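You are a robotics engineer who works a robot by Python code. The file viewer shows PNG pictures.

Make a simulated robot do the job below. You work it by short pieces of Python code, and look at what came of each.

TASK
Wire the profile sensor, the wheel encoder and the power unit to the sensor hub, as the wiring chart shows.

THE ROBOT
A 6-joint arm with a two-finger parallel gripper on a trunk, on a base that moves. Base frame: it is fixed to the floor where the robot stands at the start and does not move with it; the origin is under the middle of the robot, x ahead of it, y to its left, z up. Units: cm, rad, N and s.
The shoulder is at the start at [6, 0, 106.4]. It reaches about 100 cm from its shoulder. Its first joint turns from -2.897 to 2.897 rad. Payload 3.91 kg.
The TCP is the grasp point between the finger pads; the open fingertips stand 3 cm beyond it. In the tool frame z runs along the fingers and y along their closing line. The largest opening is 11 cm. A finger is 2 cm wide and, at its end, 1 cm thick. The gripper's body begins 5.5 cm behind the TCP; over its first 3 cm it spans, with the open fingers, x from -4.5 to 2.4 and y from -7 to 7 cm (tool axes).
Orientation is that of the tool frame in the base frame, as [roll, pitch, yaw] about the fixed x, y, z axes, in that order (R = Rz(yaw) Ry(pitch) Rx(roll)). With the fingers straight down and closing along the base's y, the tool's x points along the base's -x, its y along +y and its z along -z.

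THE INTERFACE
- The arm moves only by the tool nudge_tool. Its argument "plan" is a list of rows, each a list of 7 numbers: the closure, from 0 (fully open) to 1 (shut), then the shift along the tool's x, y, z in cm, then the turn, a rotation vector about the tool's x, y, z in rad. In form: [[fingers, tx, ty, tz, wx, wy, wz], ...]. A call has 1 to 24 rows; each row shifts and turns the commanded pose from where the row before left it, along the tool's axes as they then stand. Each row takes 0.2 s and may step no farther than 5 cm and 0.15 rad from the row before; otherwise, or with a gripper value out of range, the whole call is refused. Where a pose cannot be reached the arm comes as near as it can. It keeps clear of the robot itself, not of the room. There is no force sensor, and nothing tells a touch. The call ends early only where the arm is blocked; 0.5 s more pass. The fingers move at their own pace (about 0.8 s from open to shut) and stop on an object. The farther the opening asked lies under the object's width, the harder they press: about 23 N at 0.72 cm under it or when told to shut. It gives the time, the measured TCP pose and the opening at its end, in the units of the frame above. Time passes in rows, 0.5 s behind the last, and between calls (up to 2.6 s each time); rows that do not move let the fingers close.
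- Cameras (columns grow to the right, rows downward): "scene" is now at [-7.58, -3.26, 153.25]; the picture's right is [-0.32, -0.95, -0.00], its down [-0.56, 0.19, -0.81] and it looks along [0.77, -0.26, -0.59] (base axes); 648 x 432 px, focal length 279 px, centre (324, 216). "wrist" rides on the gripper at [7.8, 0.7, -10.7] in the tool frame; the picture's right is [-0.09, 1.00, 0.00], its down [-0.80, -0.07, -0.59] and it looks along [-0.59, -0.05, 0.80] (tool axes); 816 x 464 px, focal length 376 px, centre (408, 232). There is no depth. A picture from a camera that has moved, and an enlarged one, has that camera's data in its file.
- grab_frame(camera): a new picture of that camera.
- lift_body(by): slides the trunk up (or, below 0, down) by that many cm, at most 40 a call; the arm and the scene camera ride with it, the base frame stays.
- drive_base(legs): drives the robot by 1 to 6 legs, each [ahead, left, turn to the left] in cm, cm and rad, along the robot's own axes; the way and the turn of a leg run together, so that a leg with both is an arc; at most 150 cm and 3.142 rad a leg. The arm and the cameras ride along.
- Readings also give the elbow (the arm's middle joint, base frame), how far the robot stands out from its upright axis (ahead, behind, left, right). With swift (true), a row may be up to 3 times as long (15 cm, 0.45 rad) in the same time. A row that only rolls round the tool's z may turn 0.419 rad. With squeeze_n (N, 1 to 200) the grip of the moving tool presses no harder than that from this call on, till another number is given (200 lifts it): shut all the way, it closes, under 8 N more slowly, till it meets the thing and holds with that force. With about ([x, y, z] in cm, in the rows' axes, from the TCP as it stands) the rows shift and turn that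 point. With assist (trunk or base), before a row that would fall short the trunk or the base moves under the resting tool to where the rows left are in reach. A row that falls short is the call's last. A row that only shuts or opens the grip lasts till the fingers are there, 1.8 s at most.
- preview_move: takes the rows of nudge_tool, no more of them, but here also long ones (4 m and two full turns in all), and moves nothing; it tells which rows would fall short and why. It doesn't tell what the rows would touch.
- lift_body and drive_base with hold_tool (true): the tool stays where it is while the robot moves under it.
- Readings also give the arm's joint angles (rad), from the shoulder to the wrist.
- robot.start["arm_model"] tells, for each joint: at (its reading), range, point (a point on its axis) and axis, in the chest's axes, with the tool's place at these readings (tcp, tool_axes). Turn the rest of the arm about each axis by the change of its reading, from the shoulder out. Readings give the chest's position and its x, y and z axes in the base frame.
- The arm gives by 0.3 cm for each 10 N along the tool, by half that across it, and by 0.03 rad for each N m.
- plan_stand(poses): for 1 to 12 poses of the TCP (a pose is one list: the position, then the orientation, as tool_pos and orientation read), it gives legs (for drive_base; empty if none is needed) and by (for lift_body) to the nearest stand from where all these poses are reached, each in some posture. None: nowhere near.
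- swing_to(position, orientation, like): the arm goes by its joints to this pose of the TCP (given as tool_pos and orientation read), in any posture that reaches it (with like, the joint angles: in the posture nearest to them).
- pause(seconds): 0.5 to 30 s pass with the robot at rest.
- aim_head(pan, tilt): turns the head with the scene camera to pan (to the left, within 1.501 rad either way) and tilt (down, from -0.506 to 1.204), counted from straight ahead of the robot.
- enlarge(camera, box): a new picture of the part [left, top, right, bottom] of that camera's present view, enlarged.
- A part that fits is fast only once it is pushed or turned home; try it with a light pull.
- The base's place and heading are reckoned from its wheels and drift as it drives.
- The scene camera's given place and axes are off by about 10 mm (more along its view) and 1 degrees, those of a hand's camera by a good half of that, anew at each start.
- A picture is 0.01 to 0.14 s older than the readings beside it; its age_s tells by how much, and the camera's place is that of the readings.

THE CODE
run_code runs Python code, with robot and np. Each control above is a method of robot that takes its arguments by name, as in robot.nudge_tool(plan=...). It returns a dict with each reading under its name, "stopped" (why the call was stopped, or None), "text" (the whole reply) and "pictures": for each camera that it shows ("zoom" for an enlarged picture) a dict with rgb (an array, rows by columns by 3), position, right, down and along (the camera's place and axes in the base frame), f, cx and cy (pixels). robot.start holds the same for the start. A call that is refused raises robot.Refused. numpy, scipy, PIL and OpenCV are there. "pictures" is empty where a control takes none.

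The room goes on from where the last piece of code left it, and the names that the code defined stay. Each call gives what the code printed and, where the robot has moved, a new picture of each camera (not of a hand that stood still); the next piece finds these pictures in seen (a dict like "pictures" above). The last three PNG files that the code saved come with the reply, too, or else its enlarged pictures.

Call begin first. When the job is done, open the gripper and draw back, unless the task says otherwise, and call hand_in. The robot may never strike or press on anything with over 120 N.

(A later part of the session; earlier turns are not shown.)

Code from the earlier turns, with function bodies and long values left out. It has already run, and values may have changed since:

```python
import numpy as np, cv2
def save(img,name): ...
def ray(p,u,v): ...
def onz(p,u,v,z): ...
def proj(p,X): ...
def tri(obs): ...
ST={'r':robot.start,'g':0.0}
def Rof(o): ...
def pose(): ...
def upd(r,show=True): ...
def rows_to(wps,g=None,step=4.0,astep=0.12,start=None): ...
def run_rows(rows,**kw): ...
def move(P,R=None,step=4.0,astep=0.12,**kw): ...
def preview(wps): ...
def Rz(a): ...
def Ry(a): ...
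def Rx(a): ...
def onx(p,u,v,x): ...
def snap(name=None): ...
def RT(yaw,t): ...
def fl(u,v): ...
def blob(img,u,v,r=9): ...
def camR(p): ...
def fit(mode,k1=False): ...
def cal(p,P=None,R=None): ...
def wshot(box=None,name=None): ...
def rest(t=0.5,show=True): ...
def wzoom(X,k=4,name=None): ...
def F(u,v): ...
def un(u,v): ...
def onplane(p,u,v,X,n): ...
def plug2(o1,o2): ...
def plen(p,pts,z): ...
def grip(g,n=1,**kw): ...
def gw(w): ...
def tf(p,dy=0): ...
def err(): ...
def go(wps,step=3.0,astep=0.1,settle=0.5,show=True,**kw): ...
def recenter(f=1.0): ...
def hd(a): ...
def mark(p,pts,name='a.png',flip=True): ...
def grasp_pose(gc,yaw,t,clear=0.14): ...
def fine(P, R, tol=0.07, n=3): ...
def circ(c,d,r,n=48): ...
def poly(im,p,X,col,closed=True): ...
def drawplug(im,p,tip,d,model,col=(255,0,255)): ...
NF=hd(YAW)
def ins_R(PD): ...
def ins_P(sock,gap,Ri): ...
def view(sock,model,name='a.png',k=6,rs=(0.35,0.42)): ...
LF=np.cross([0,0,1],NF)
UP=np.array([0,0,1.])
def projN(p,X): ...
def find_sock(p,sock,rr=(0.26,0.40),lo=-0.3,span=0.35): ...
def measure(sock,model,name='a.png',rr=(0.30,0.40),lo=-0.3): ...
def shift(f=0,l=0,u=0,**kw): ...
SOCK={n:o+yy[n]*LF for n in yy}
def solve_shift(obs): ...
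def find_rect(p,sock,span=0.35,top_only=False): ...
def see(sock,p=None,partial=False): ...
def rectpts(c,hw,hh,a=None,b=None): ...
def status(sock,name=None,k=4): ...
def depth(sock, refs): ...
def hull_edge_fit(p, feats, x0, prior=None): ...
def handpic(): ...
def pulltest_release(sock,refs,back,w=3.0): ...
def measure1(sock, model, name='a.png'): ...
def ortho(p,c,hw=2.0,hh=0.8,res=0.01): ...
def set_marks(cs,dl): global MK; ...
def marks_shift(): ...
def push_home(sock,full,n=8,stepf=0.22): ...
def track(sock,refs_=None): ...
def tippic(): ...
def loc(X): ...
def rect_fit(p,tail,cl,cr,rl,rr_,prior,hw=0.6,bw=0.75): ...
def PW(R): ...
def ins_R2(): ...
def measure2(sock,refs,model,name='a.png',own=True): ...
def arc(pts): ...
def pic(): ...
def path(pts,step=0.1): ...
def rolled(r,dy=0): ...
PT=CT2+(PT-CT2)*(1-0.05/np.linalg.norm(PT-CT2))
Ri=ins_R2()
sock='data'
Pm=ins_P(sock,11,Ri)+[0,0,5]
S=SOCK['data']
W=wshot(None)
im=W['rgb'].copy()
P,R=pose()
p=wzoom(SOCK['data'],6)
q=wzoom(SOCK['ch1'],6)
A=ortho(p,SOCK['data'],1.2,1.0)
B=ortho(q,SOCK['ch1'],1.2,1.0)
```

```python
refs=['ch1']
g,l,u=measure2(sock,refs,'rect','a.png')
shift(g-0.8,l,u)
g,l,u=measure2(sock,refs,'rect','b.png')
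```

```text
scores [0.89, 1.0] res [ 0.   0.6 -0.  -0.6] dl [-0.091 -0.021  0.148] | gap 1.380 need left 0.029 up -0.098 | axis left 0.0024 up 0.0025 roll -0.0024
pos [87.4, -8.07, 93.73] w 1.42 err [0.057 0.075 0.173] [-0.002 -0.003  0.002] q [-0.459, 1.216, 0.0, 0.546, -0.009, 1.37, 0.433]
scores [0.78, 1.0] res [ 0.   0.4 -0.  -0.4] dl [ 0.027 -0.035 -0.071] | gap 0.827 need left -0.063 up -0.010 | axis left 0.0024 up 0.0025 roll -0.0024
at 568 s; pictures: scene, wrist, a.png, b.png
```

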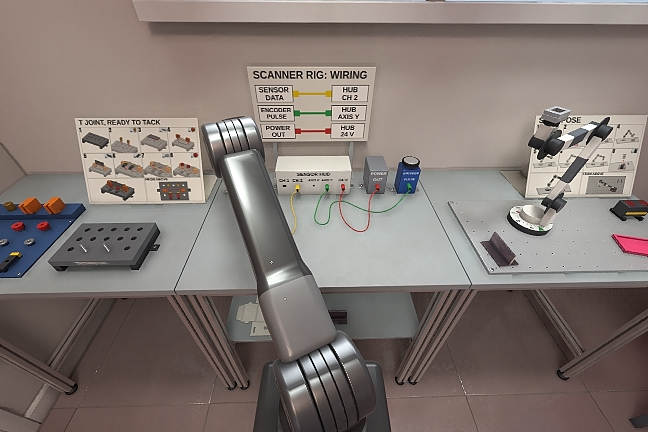

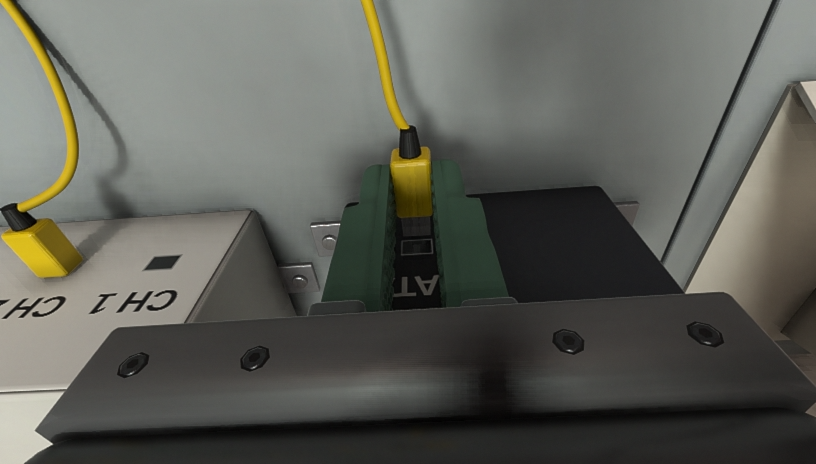

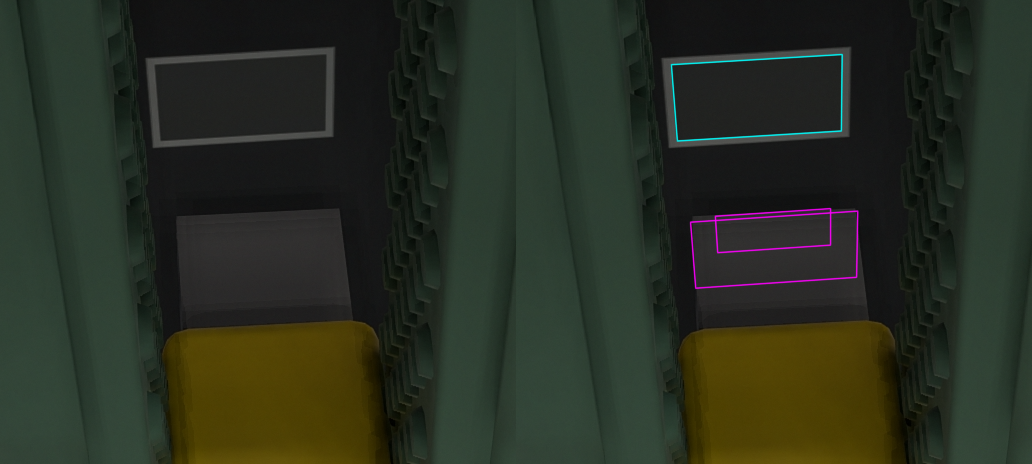

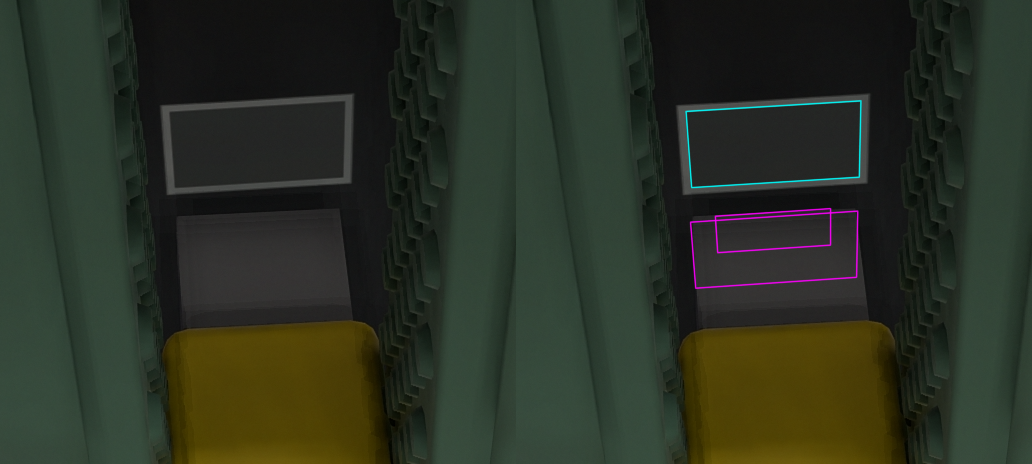

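```python
shift(g-0.4,l,u)
g,l,u=measure2(sock,refs,'rect','a.png')
shift(g-0.12,l,u)
g,l,u=measure2(sock,refs,'rect','b.png')
```

```text
pos [87.83, -8.14, 93.58] w 1.42 err [0.058 0.05  0.032] [-0.002 -0.003  0.002] q [-0.456, 1.23, 0.0, 0.517, -0.009, 1.386, 0.429]
scores [0.85, 1.0] res [ 0.   0.4 -0.  -0.4] dl [0.097 0.039 0.066] | gap 0.327 need left -0.046 up 0.003 | axis left 0.0024 up 0.0025 roll -0.0024
pos [88.17, -8.12, 93.65] w 1.42 err [0.189 0.107 0.099] [-0.002 -0.003  0.002] q [-0.454, 1.237, 0.0, 0.504, -0.009, 1.393, 0.428]
scores [0.88, 0.97] res [ 0.   0.6 -0.  -0.6] dl [-0.04   0.02  -0.013] | gap 0.124 need left -0.038 up 0.012 | axis left 0.0024 up 0.0025 roll -0.0024
at 570 s; pictures: scene, wrist, a.png, b.png
```

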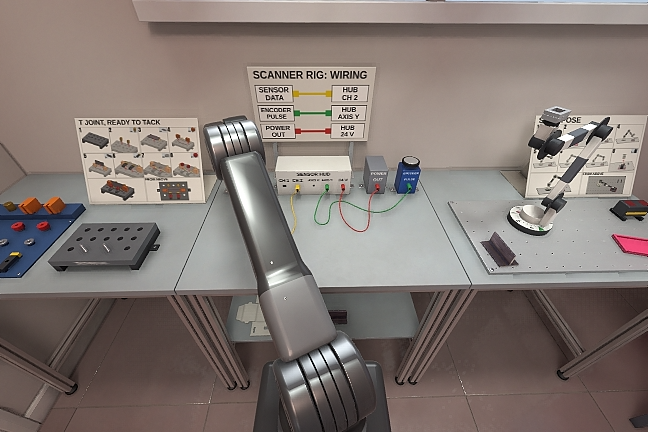

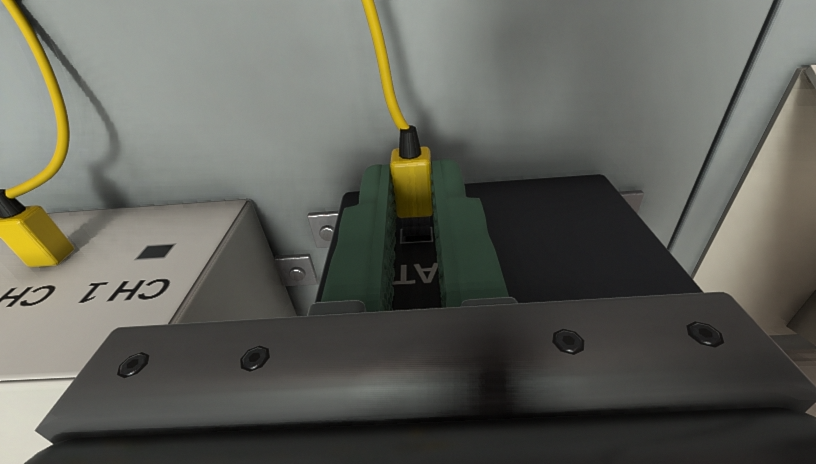

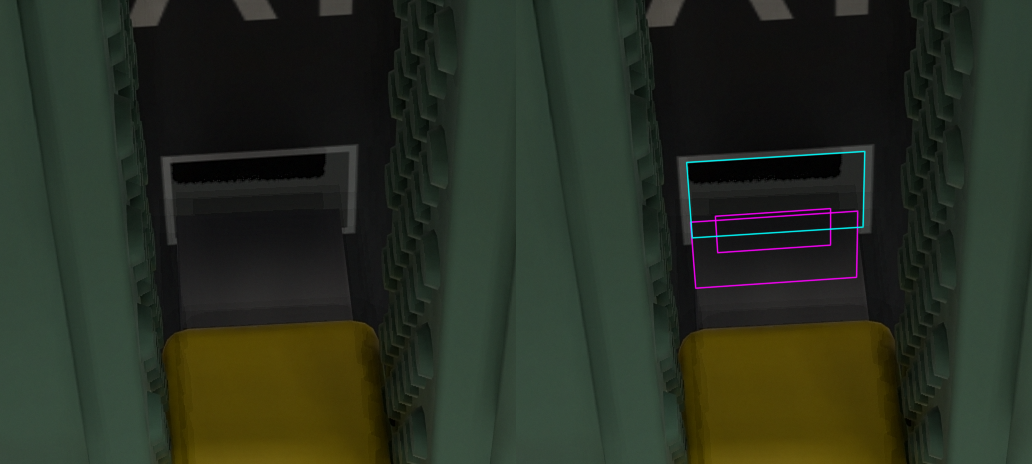

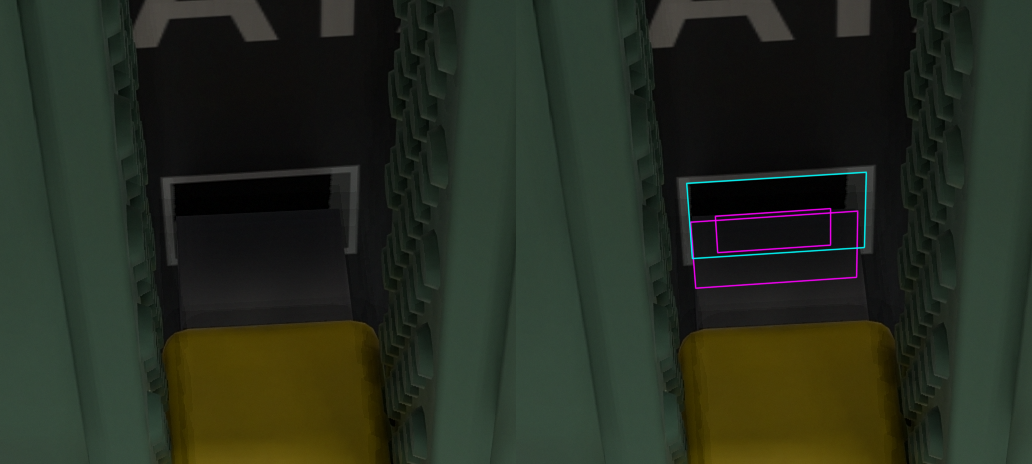

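```python
shift(0,l,u)
g,l,u=measure2(sock,refs,'rect','a.png')
P,R=pose(); 
ob=[see(sock,wzoom(P+R@PT,6),True),see('ch1')]; dl,_=solve_shift([o[:3] for o in ob])
set_marks([SOCK['data']+2.2*UP, SOCK['ch1']+1.9*UP, SOCK['ch1']],dl)
def trk():
    P,R=pose(); C,Rc=ST['C']; d,sc=depth(sock,['ch1'])
    print('depth',d,sc,'| read gap %.2f cmd gap %.2f'%((SOCK[sock]-(P+R@PT))@NF,(SOCK[sock]-(C+Rc@PT))@NF),'ori',ST['r']['orientation'],'w',ST['r']['grip_width'])
    return d[0]
trk()
ims=[]
for i in range(3):
    r=shift(0.22,l if i==0 else 0,u if i==0 else 0,step=0.25,show=False); trk(); ims.append(handpic())
save(np.clip(np.hstack(ims).astype(float)*1.6,0,255).astype(np.uint8),'b.png')
```

```text
pos [88.16, -8.22, 93.51] w 1.42 err [ 0.178  0.045 -0.053] [-0.002 -0.003  0.002] q [-0.452, 1.236, 0.0, 0.506, -0.009, 1.391, 0.426]
scores [0.93, 0.98] res [0. 0. 0. 0.] dl [-0.013 -0.005  0.091] | gap 0.113 need left 0.088 up 0.048 | axis left 0.0024 up 0.0025 roll -0.0024
depth [-0.175 -0.011  0.03 ] [0.98] | read gap 0.10 cmd gap 0.29 ori [-3.135, 0.009, -3.096] w 1.42
depth [ 0.063  0.004 -0.01 ] [0.98] | read gap -0.02 cmd gap 0.07 ori [-3.135, 0.009, -3.096] w 1.42
depth [ 0.287 -0.004  0.011] [0.97] | read gap -0.28 cmd gap -0.15 ori [-3.136, 0.009, -3.096] w 1.42
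depth [ 0.375 -0.002  0.005] [0.95] | read gap -0.46 cmd gap -0.37 ori [-3.135, 0.007, -3.097] w 1.42
at 574 s; pictures: scene, wrist, a.png, b.png
```

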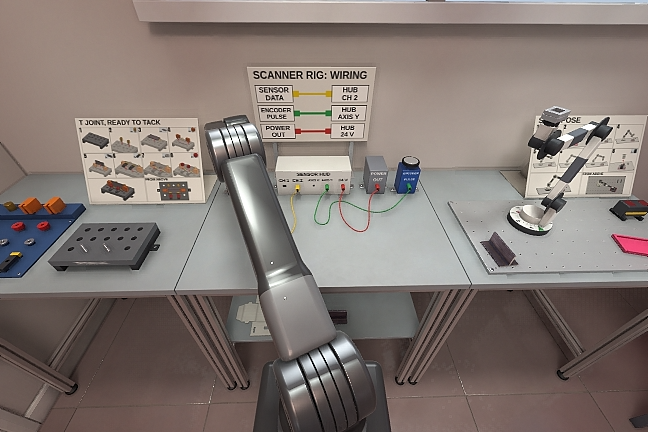

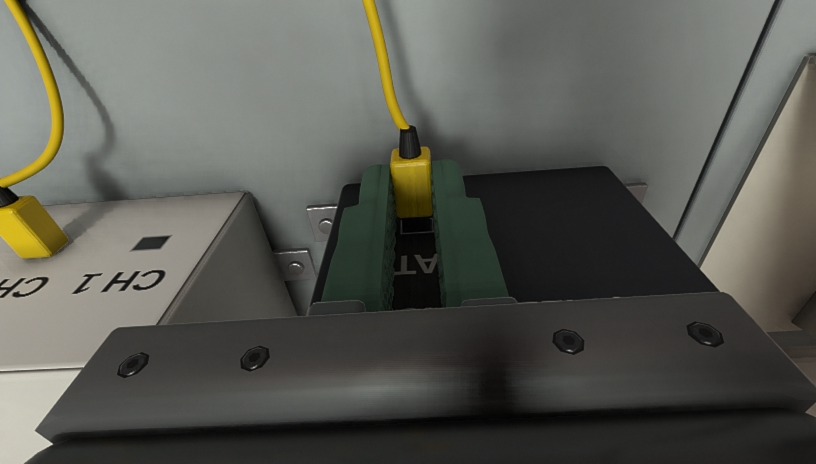

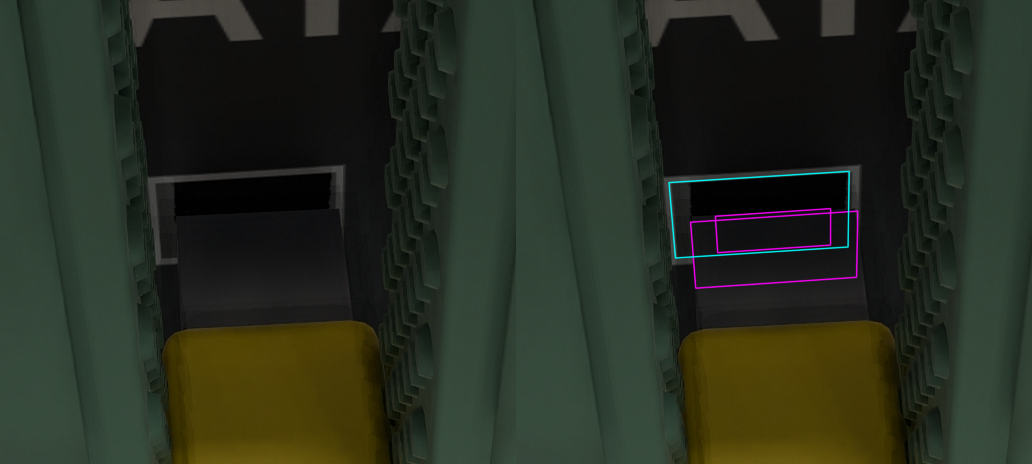

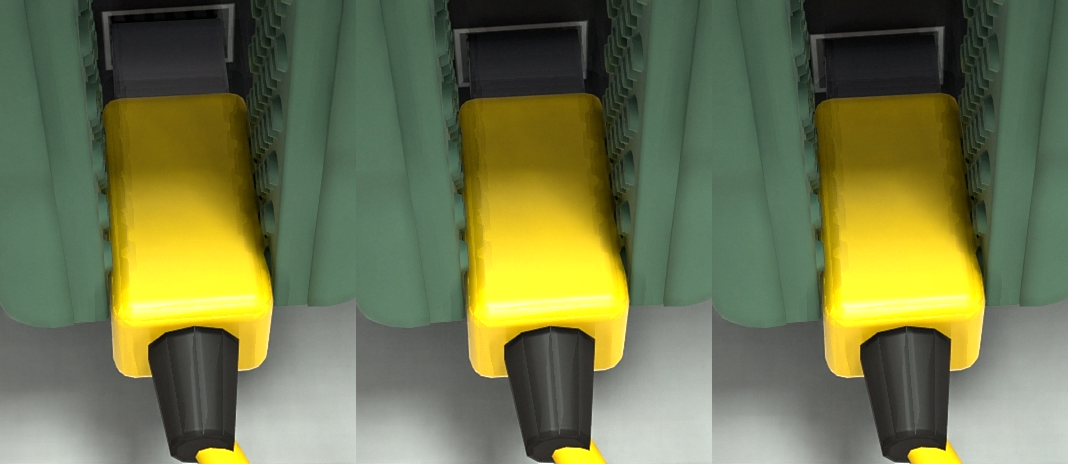

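```python
ims=[]; d0=0.375
for i in range(6):
    r=shift(0.22,0,0,step=0.25,show=False); d1=trk(); ims.append(handpic())
    C,Rc=ST['C']; lag=-(SOCK[sock]-(C+Rc@PT))@NF+0.12-d1
    print('  lag %.2f'%lag)
    if r['stopped'] or (d1-d0<0.05 and d1>1.15) or lag>0.75: break
    d0=d1
save(np.clip(np.hstack(ims[-4:]).astype(float)*1.5,0,255).astype(np.uint8),'b.png')
```

```text
depth [ 0.584  0.002 -0.006] [0.93] | read gap -0.64 cmd gap -0.59 ori [-3.134, 0.008, -3.095] w 1.42
  lag 0.13
depth [ 0.73  -0.007  0.018] [0.94] | read gap -0.90 cmd gap -0.81 ori [-3.136, 0.0, -3.096] w 1.42
  lag 0.20
depth [ 0.807 -0.009  0.023] [0.92] | read gap -0.81 cmd gap -1.03 ori [-3.136, -0.002, -3.096] w 1.42
  lag 0.35
depth [ 0.883 -0.002  0.005] [0.91] | read gap -0.85 cmd gap -1.25 ori [-3.133, -0.004, -3.096] w 1.42
  lag 0.49
depth [ 1.22   0.009 -0.024] [0.85] | read gap -1.24 cmd gap -1.47 ori [-3.132, -0.001, -3.099] w 1.42
  lag 0.37
depth [ 1.293  0.011 -0.03 ] [0.86] | read gap -1.25 cmd gap -1.69 ori [-3.131, -0.004, -3.099] w 1.42
  lag 0.52
at 580 s; pictures: scene, wrist, b.png
```

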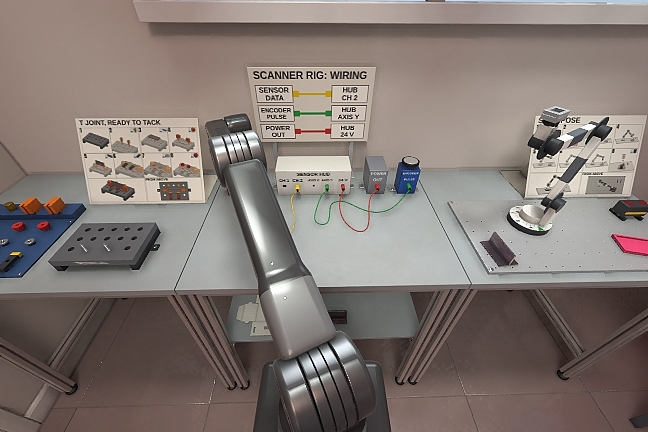

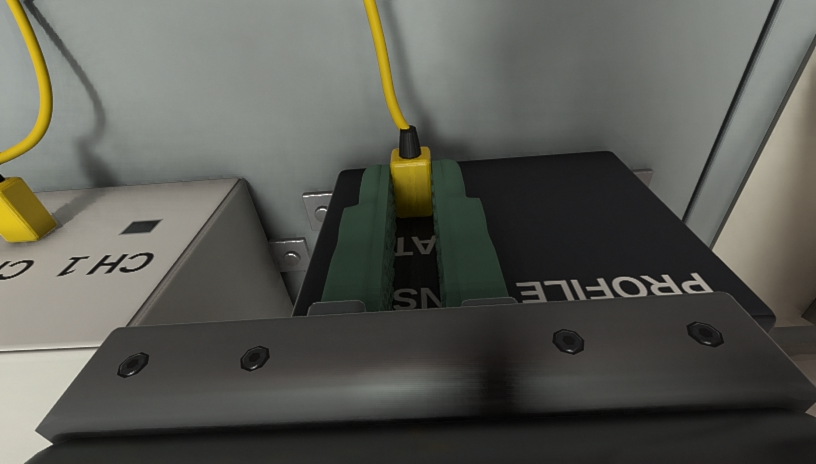

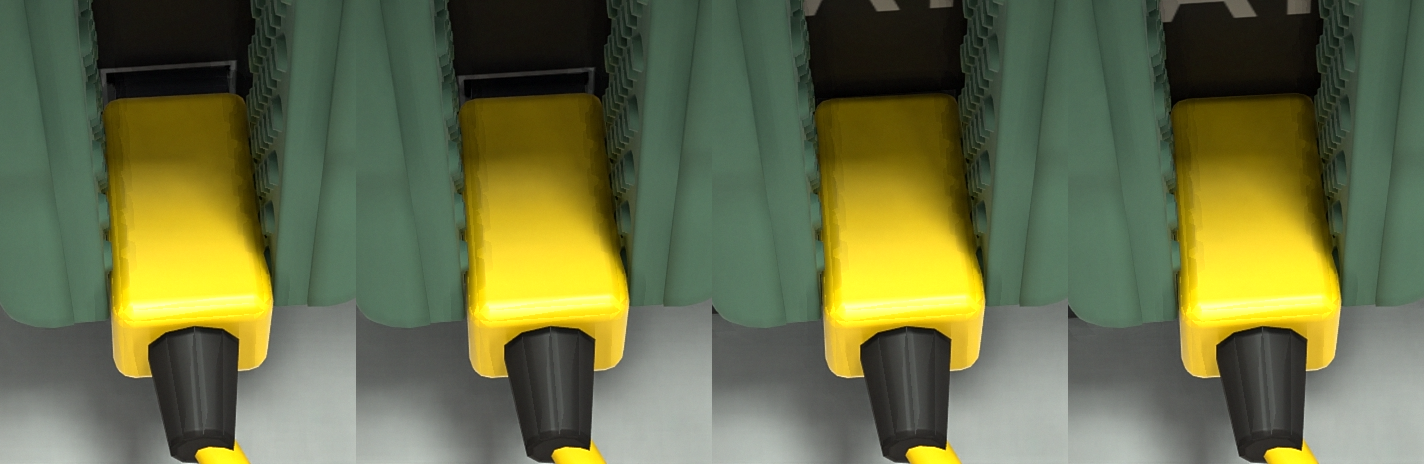

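```python
r=shift(0.18,0,0,step=0.25,show=False); trk(); ims=[handpic()]
print('ease'); shift(-0.65,0,0,step=0.25,show=False); trk(); ims.append(handpic())
print('pull'); shift(-0.2,0,0,step=0.25,show=False); trk(); ims.append(handpic())
save(np.clip(np.hstack(ims).astype(float)*1.5,0,255).astype(np.uint8),'b.png')
```

```text
depth [ 1.273  0.006 -0.015] [0.84] | read gap -1.25 cmd gap -1.87 ori [-3.133, -0.009, -3.096] w 1.42
ease
depth [ 1.303  0.007 -0.018] [0.89] | read gap -1.25 cmd gap -1.22 ori [-3.136, 0.009, -3.098] w 1.42
pull
depth [ 1.282  0.011 -0.029] [0.92] | read gap -1.23 cmd gap -1.02 ori [-3.137, 0.017, -3.095] w 1.42
at 583 s; pictures: scene, wrist, b.png
```

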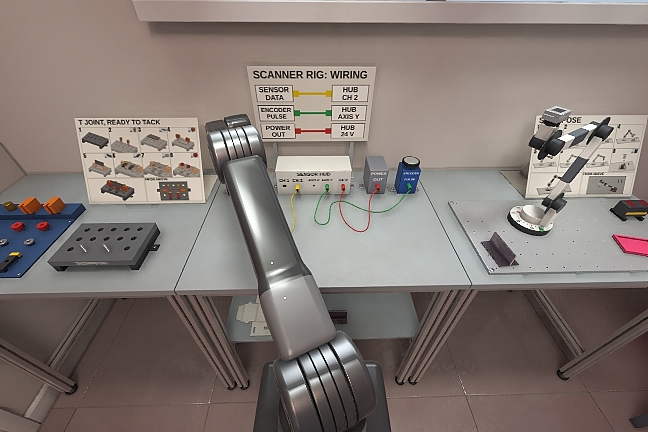

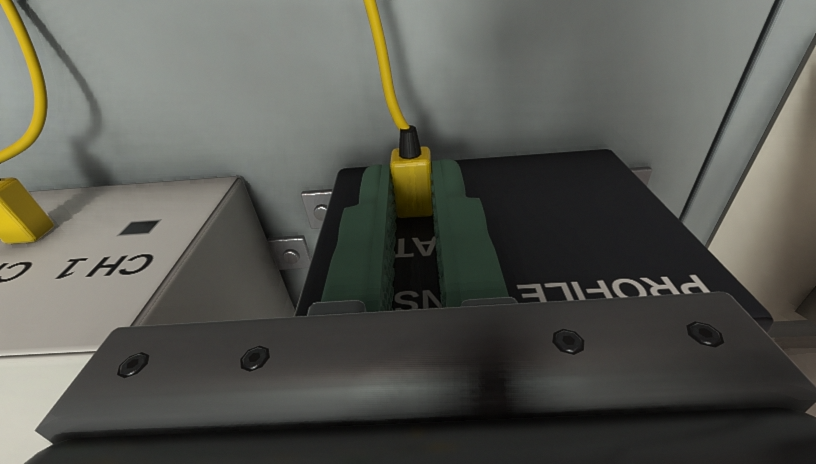

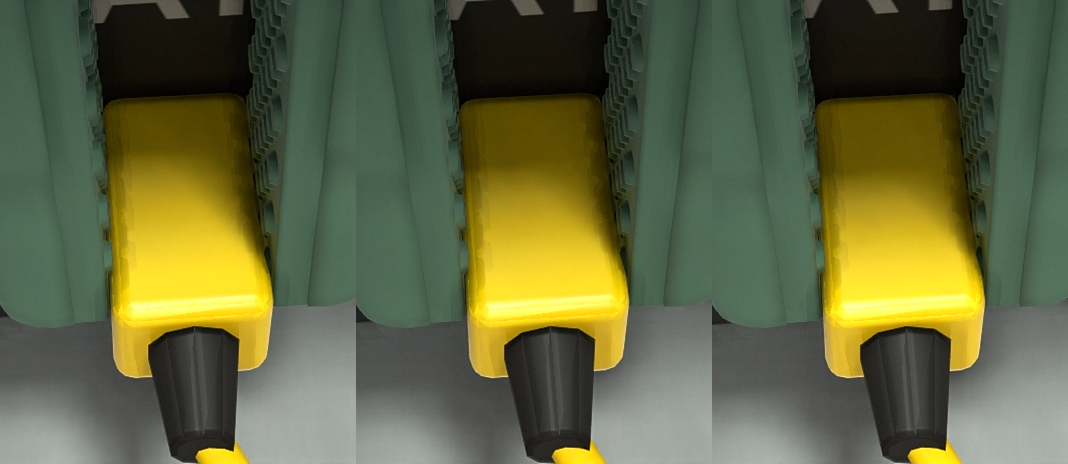

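```python
shift(0.5,0,0,step=0.25,show=False); trk()
shift(-0.28,0,0,step=0.25,show=False); trk()
grip(gw(3.2))
C,Rc=ST['C']; p=wshot([312,125,516,241],'a.png')
go([(C-1.0*NF+[0,0,2.5],Rc),(C-5*NF+[0,0,7],Rc)],step=1.5)
p=wzoom(SOCK['data'],4,'b.png')
```

```text
depth [ 1.3    0.01  -0.026] [0.88] | read gap -1.43 cmd gap -1.52 ori [-3.132, -0.001, -3.099] w 1.42
depth [ 1.265  0.014 -0.037] [0.91] | read gap -1.42 cmd gap -1.24 ori [-3.134, 0.007, -3.095] w 1.42
t 586.7 pos [89.69, -7.99, 93.45] ori [-3.134, 0.005, -3.095] w 3.21 q [-0.445, 1.283, 0.0, 0.407, -0.01, 1.445, 0.419] stopped None
pos [84.69, -8.23, 100.69] w 3.21 err [0.178 0.096 0.078] [-0.003  0.001  0.003] q [-0.475, 1.073, 0.0, 0.642, -0.01, 1.421, 0.447]
at 589 s; pictures: scene, wrist, a.png, b.png
```

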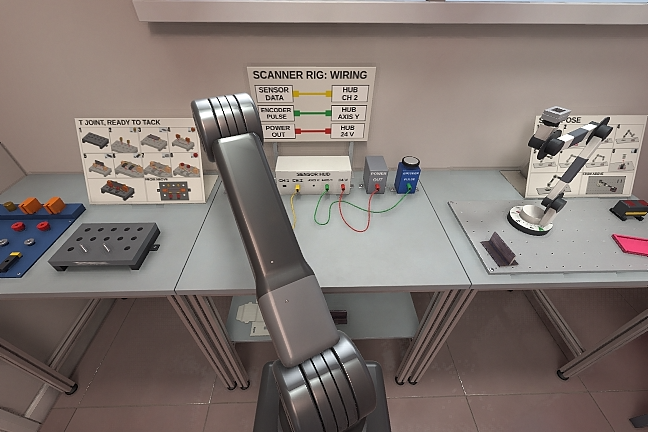

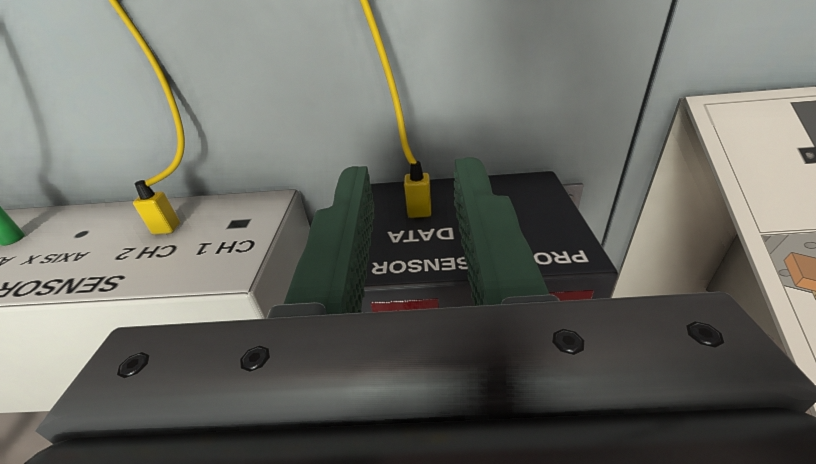

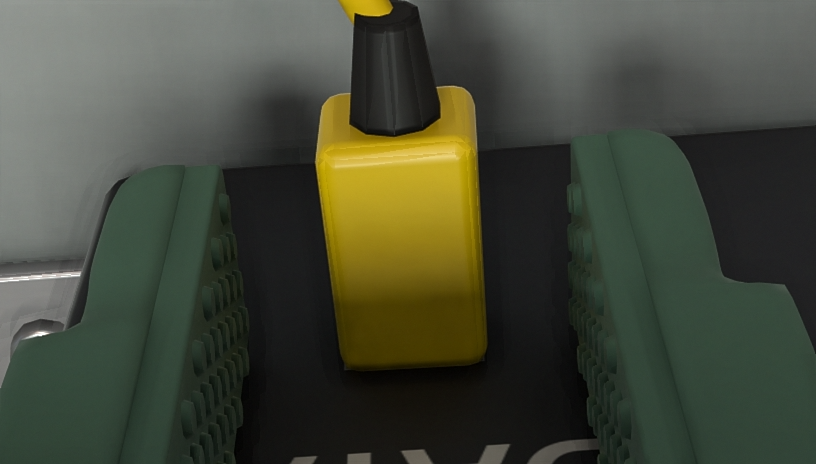

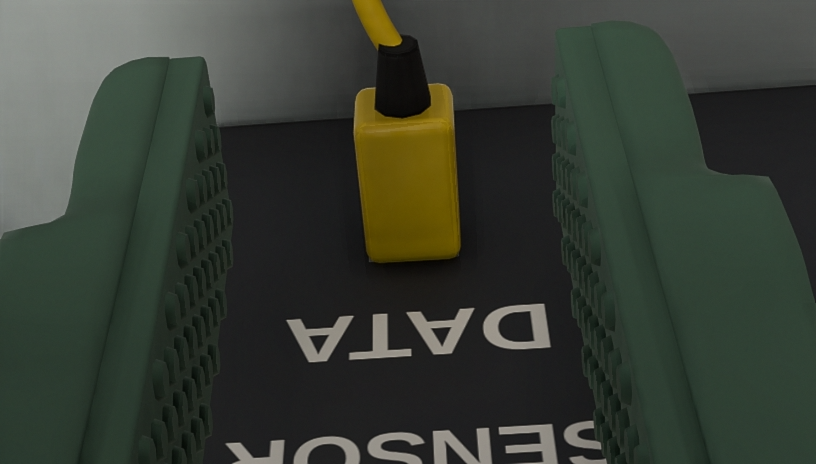

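```python
C,Rc=ST['C']
go([(C+[-1,0,4],RT(0.043,0))],step=2); grip(0.0)
ims=[]
def look(n):
    p=wzoom(SOCK[n]-1.2*NF,6); im=np.ascontiguousarray(p['rgb'][::-1,::-1][:,170:-170]); cv2.putText(im,n,(10,30),0,1,(255,0,255),2); ims.append(im)
look('data')
go([(np.array([84.5,-24.5,104.5]),RT(0.043,0))],step=3); look('ch2')
go([(np.array([85.0,-39,104.5]),RT(0.043,0))],step=3); look('ay'); look('v24')
go([(np.array([85.5,-55.5,104.5]),RT(0.043,0))],step=3); look('out')
go([(np.array([84.0,-66,106.5]),RT(0.043,0))],step=3); look('pulse')
save(np.vstack([np.hstack(ims[:3]),np.hstack(ims[3:])]),'a.png')
```

```text
pos [83.63, -8.28, 104.65] w 3.21 err [0.118 0.046 0.038] [-0.001  0.001  0.003] q [-0.478, 1.021, 0.0, 0.628, 0.002, 1.491, 0.45]
t 591.7 pos [83.58, -8.26, 104.69] ori [-3.141, 0.002, -3.094] w 11.04 q [-0.48, 1.019, 0.0, 0.632, -0.002, 1.489, 0.452] stopped None
pos [84.57, -24.4, 104.71] w 11.04 err [0.07 0.1  0.21] [-0.002 -0.002  0.002] q [-0.251, 0.922, 0.0, 0.817, -0.002, 1.4, 0.223]
pos [85.14, -38.89, 104.37] w 11.04 err [ 0.14  0.11 -0.13] [-0.002 -0.002  0.003] q [-0.033, 0.915, 0.0, 0.843, -0.002, 1.381, 0.003]
pos [85.63, -55.56, 104.52] w 11.04 err [ 0.13 -0.06  0.02] [-0.002 -0.001  0.004] q [0.211, 1.0, 0.0, 0.677, 0.0, 1.463, -0.241]
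pos [83.89, -65.72, 106.55] w 11.04 err [-0.11  0.28  0.05] [-0.002 -0.001  0.004] q [0.361, 1.047, 0.0, 0.524, 0.0, 1.567, -0.391]
at 601 s; pictures: scene, wrist, a.png
```

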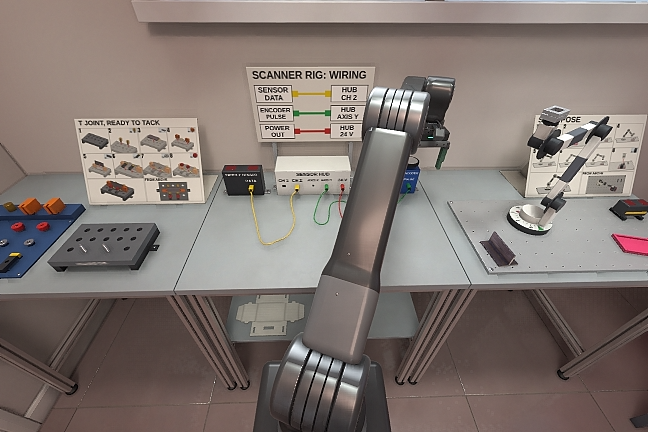

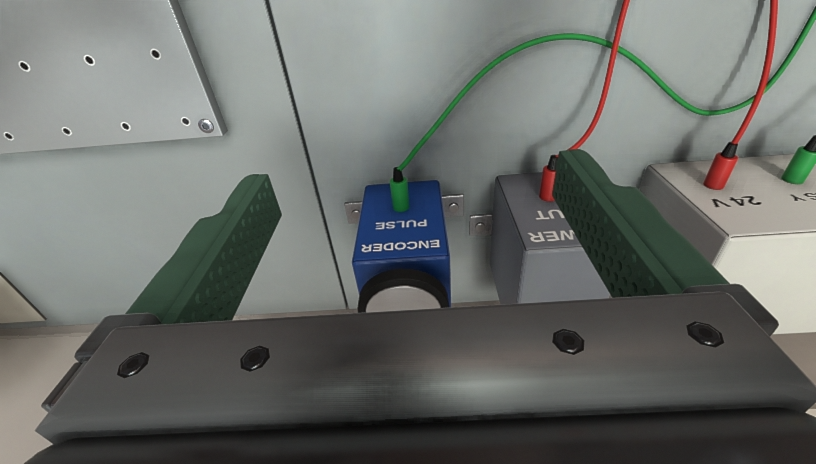

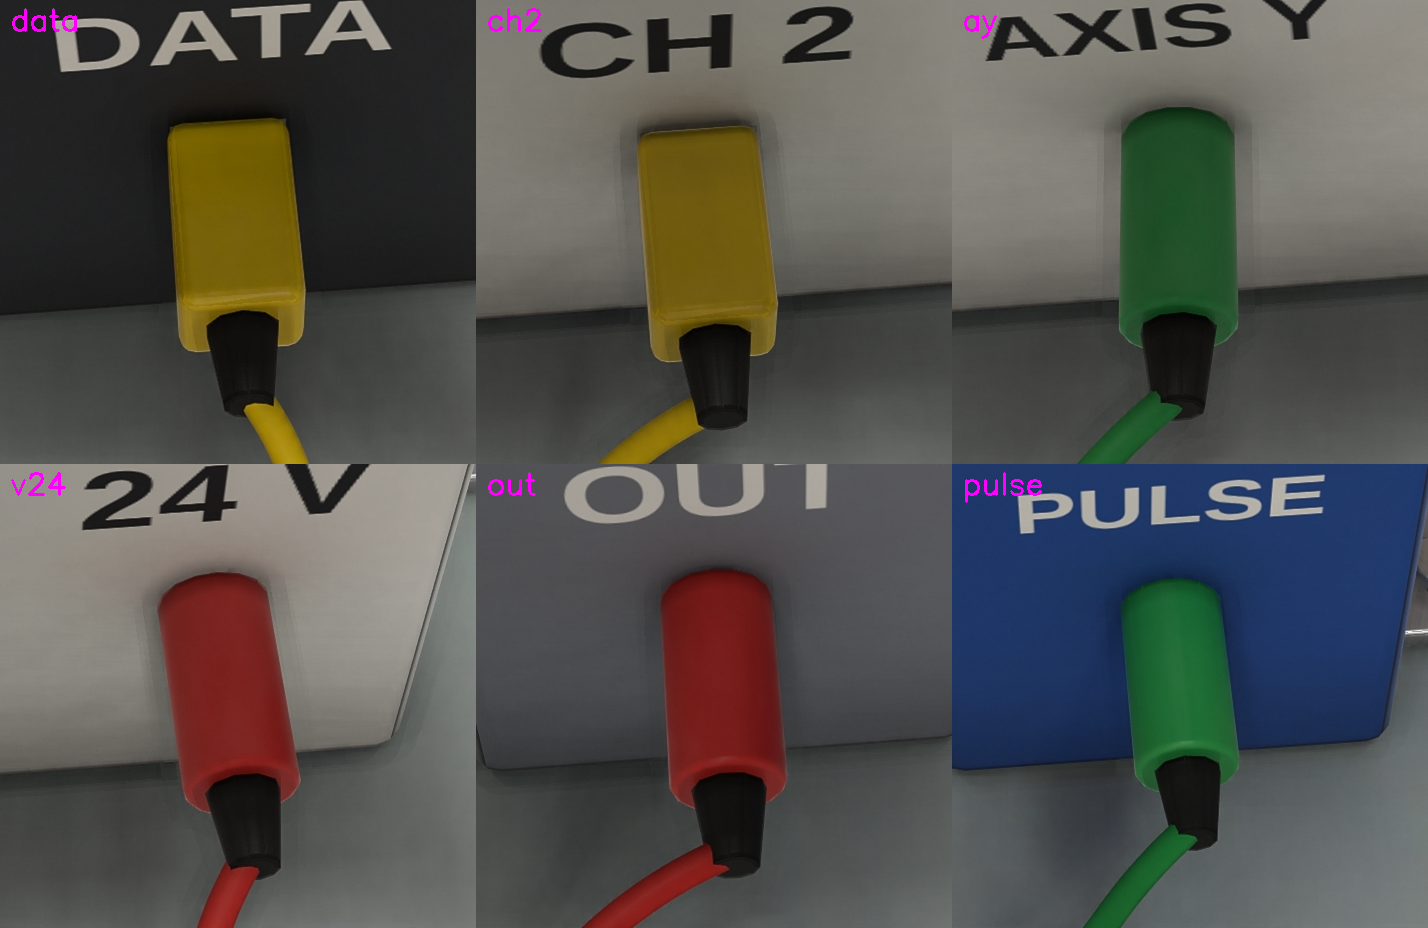

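```python
go([(np.array([76.0,-70,110.0]),RT(0.043,0)),(np.array([58.0,-80,114.0]),RT(-0.4,0))],step=3)
rest(3)
z=robot.enlarge(camera='scene',box=[180,55,480,255])['pictures']['zoom']
save(cv2.resize(z['rgb'],None,fx=2,fy=2,interpolation=cv2.INTER_CUBIC),'a.png')
```

```text
pos [58.03, -79.83, 114.33] w 11.04 err [0.03 0.17 0.33] [0.001 0.002 0.001] q [0.756, 0.67, 0.0, 0.993, -0.002, 1.477, -0.337]
t 607.1 pos [58.04, -79.83, 114.32] ori [3.141, -0.002, 2.743] w 11.04 q [0.756, 0.67, 0.0, 0.993, -0.002, 1.477, -0.337] stopped None
at 607 s; pictures: scene, wrist, a.png
```

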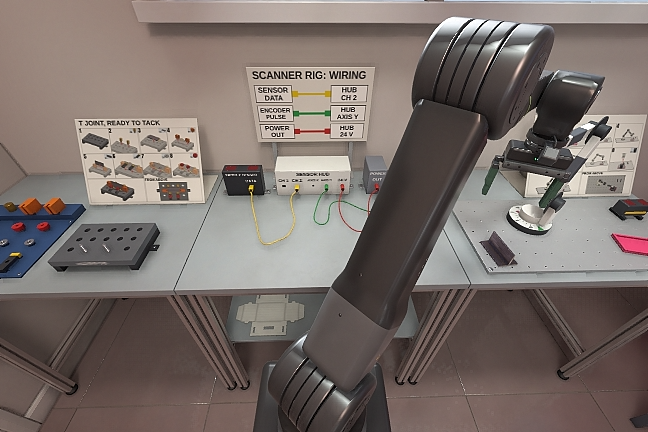

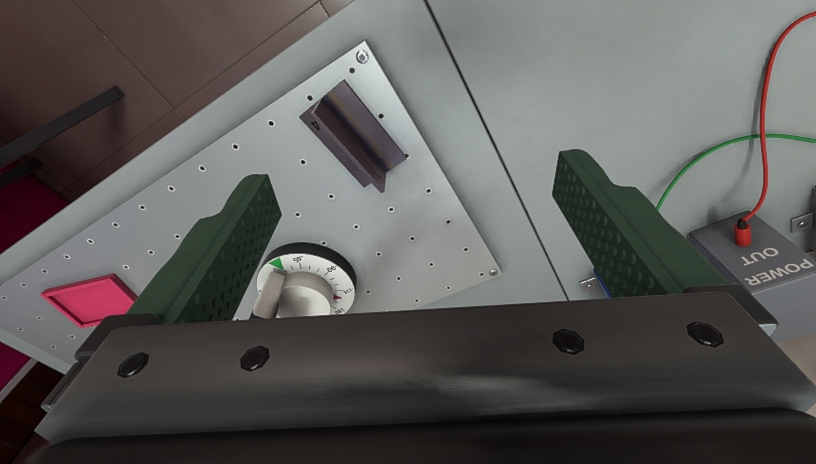

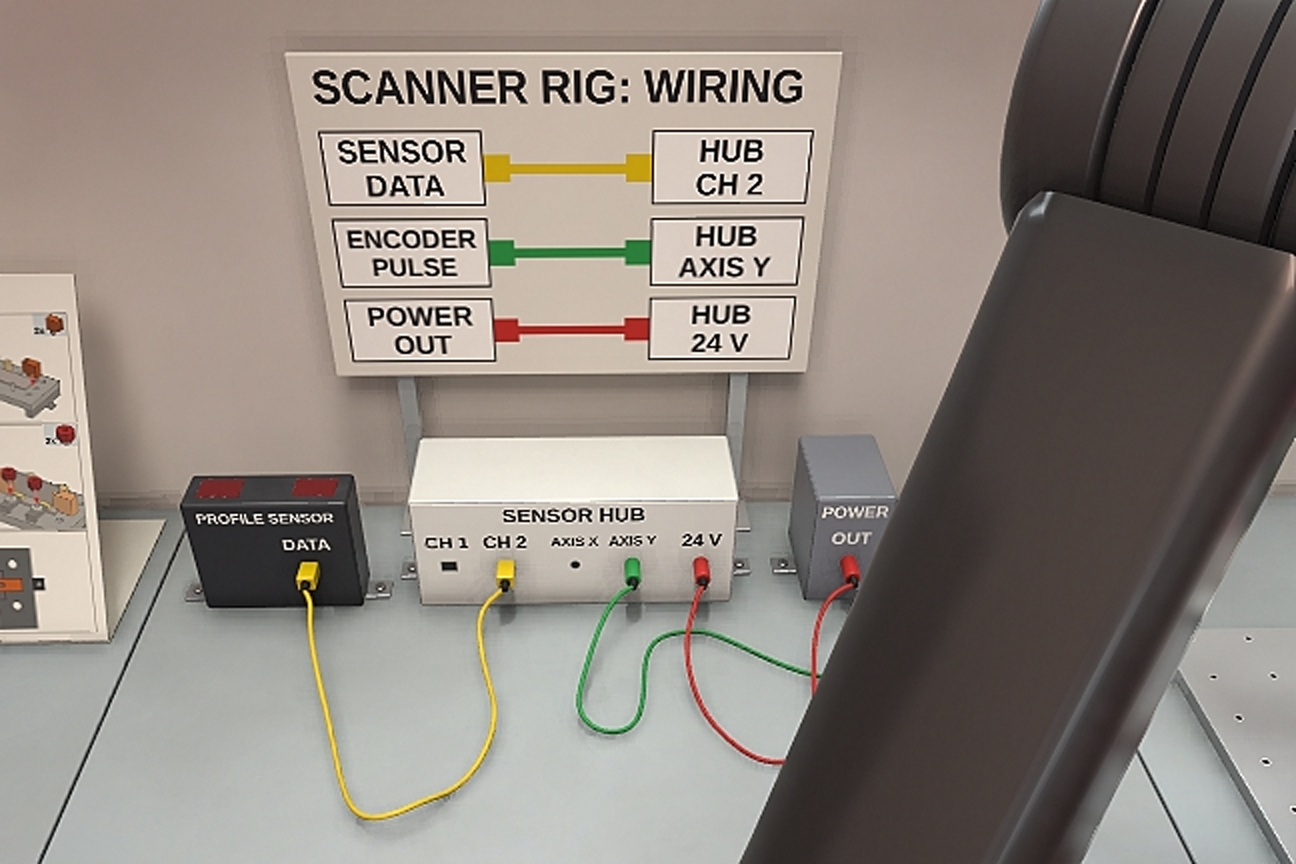

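Request:
hand_in()

```text
Handed in.
```

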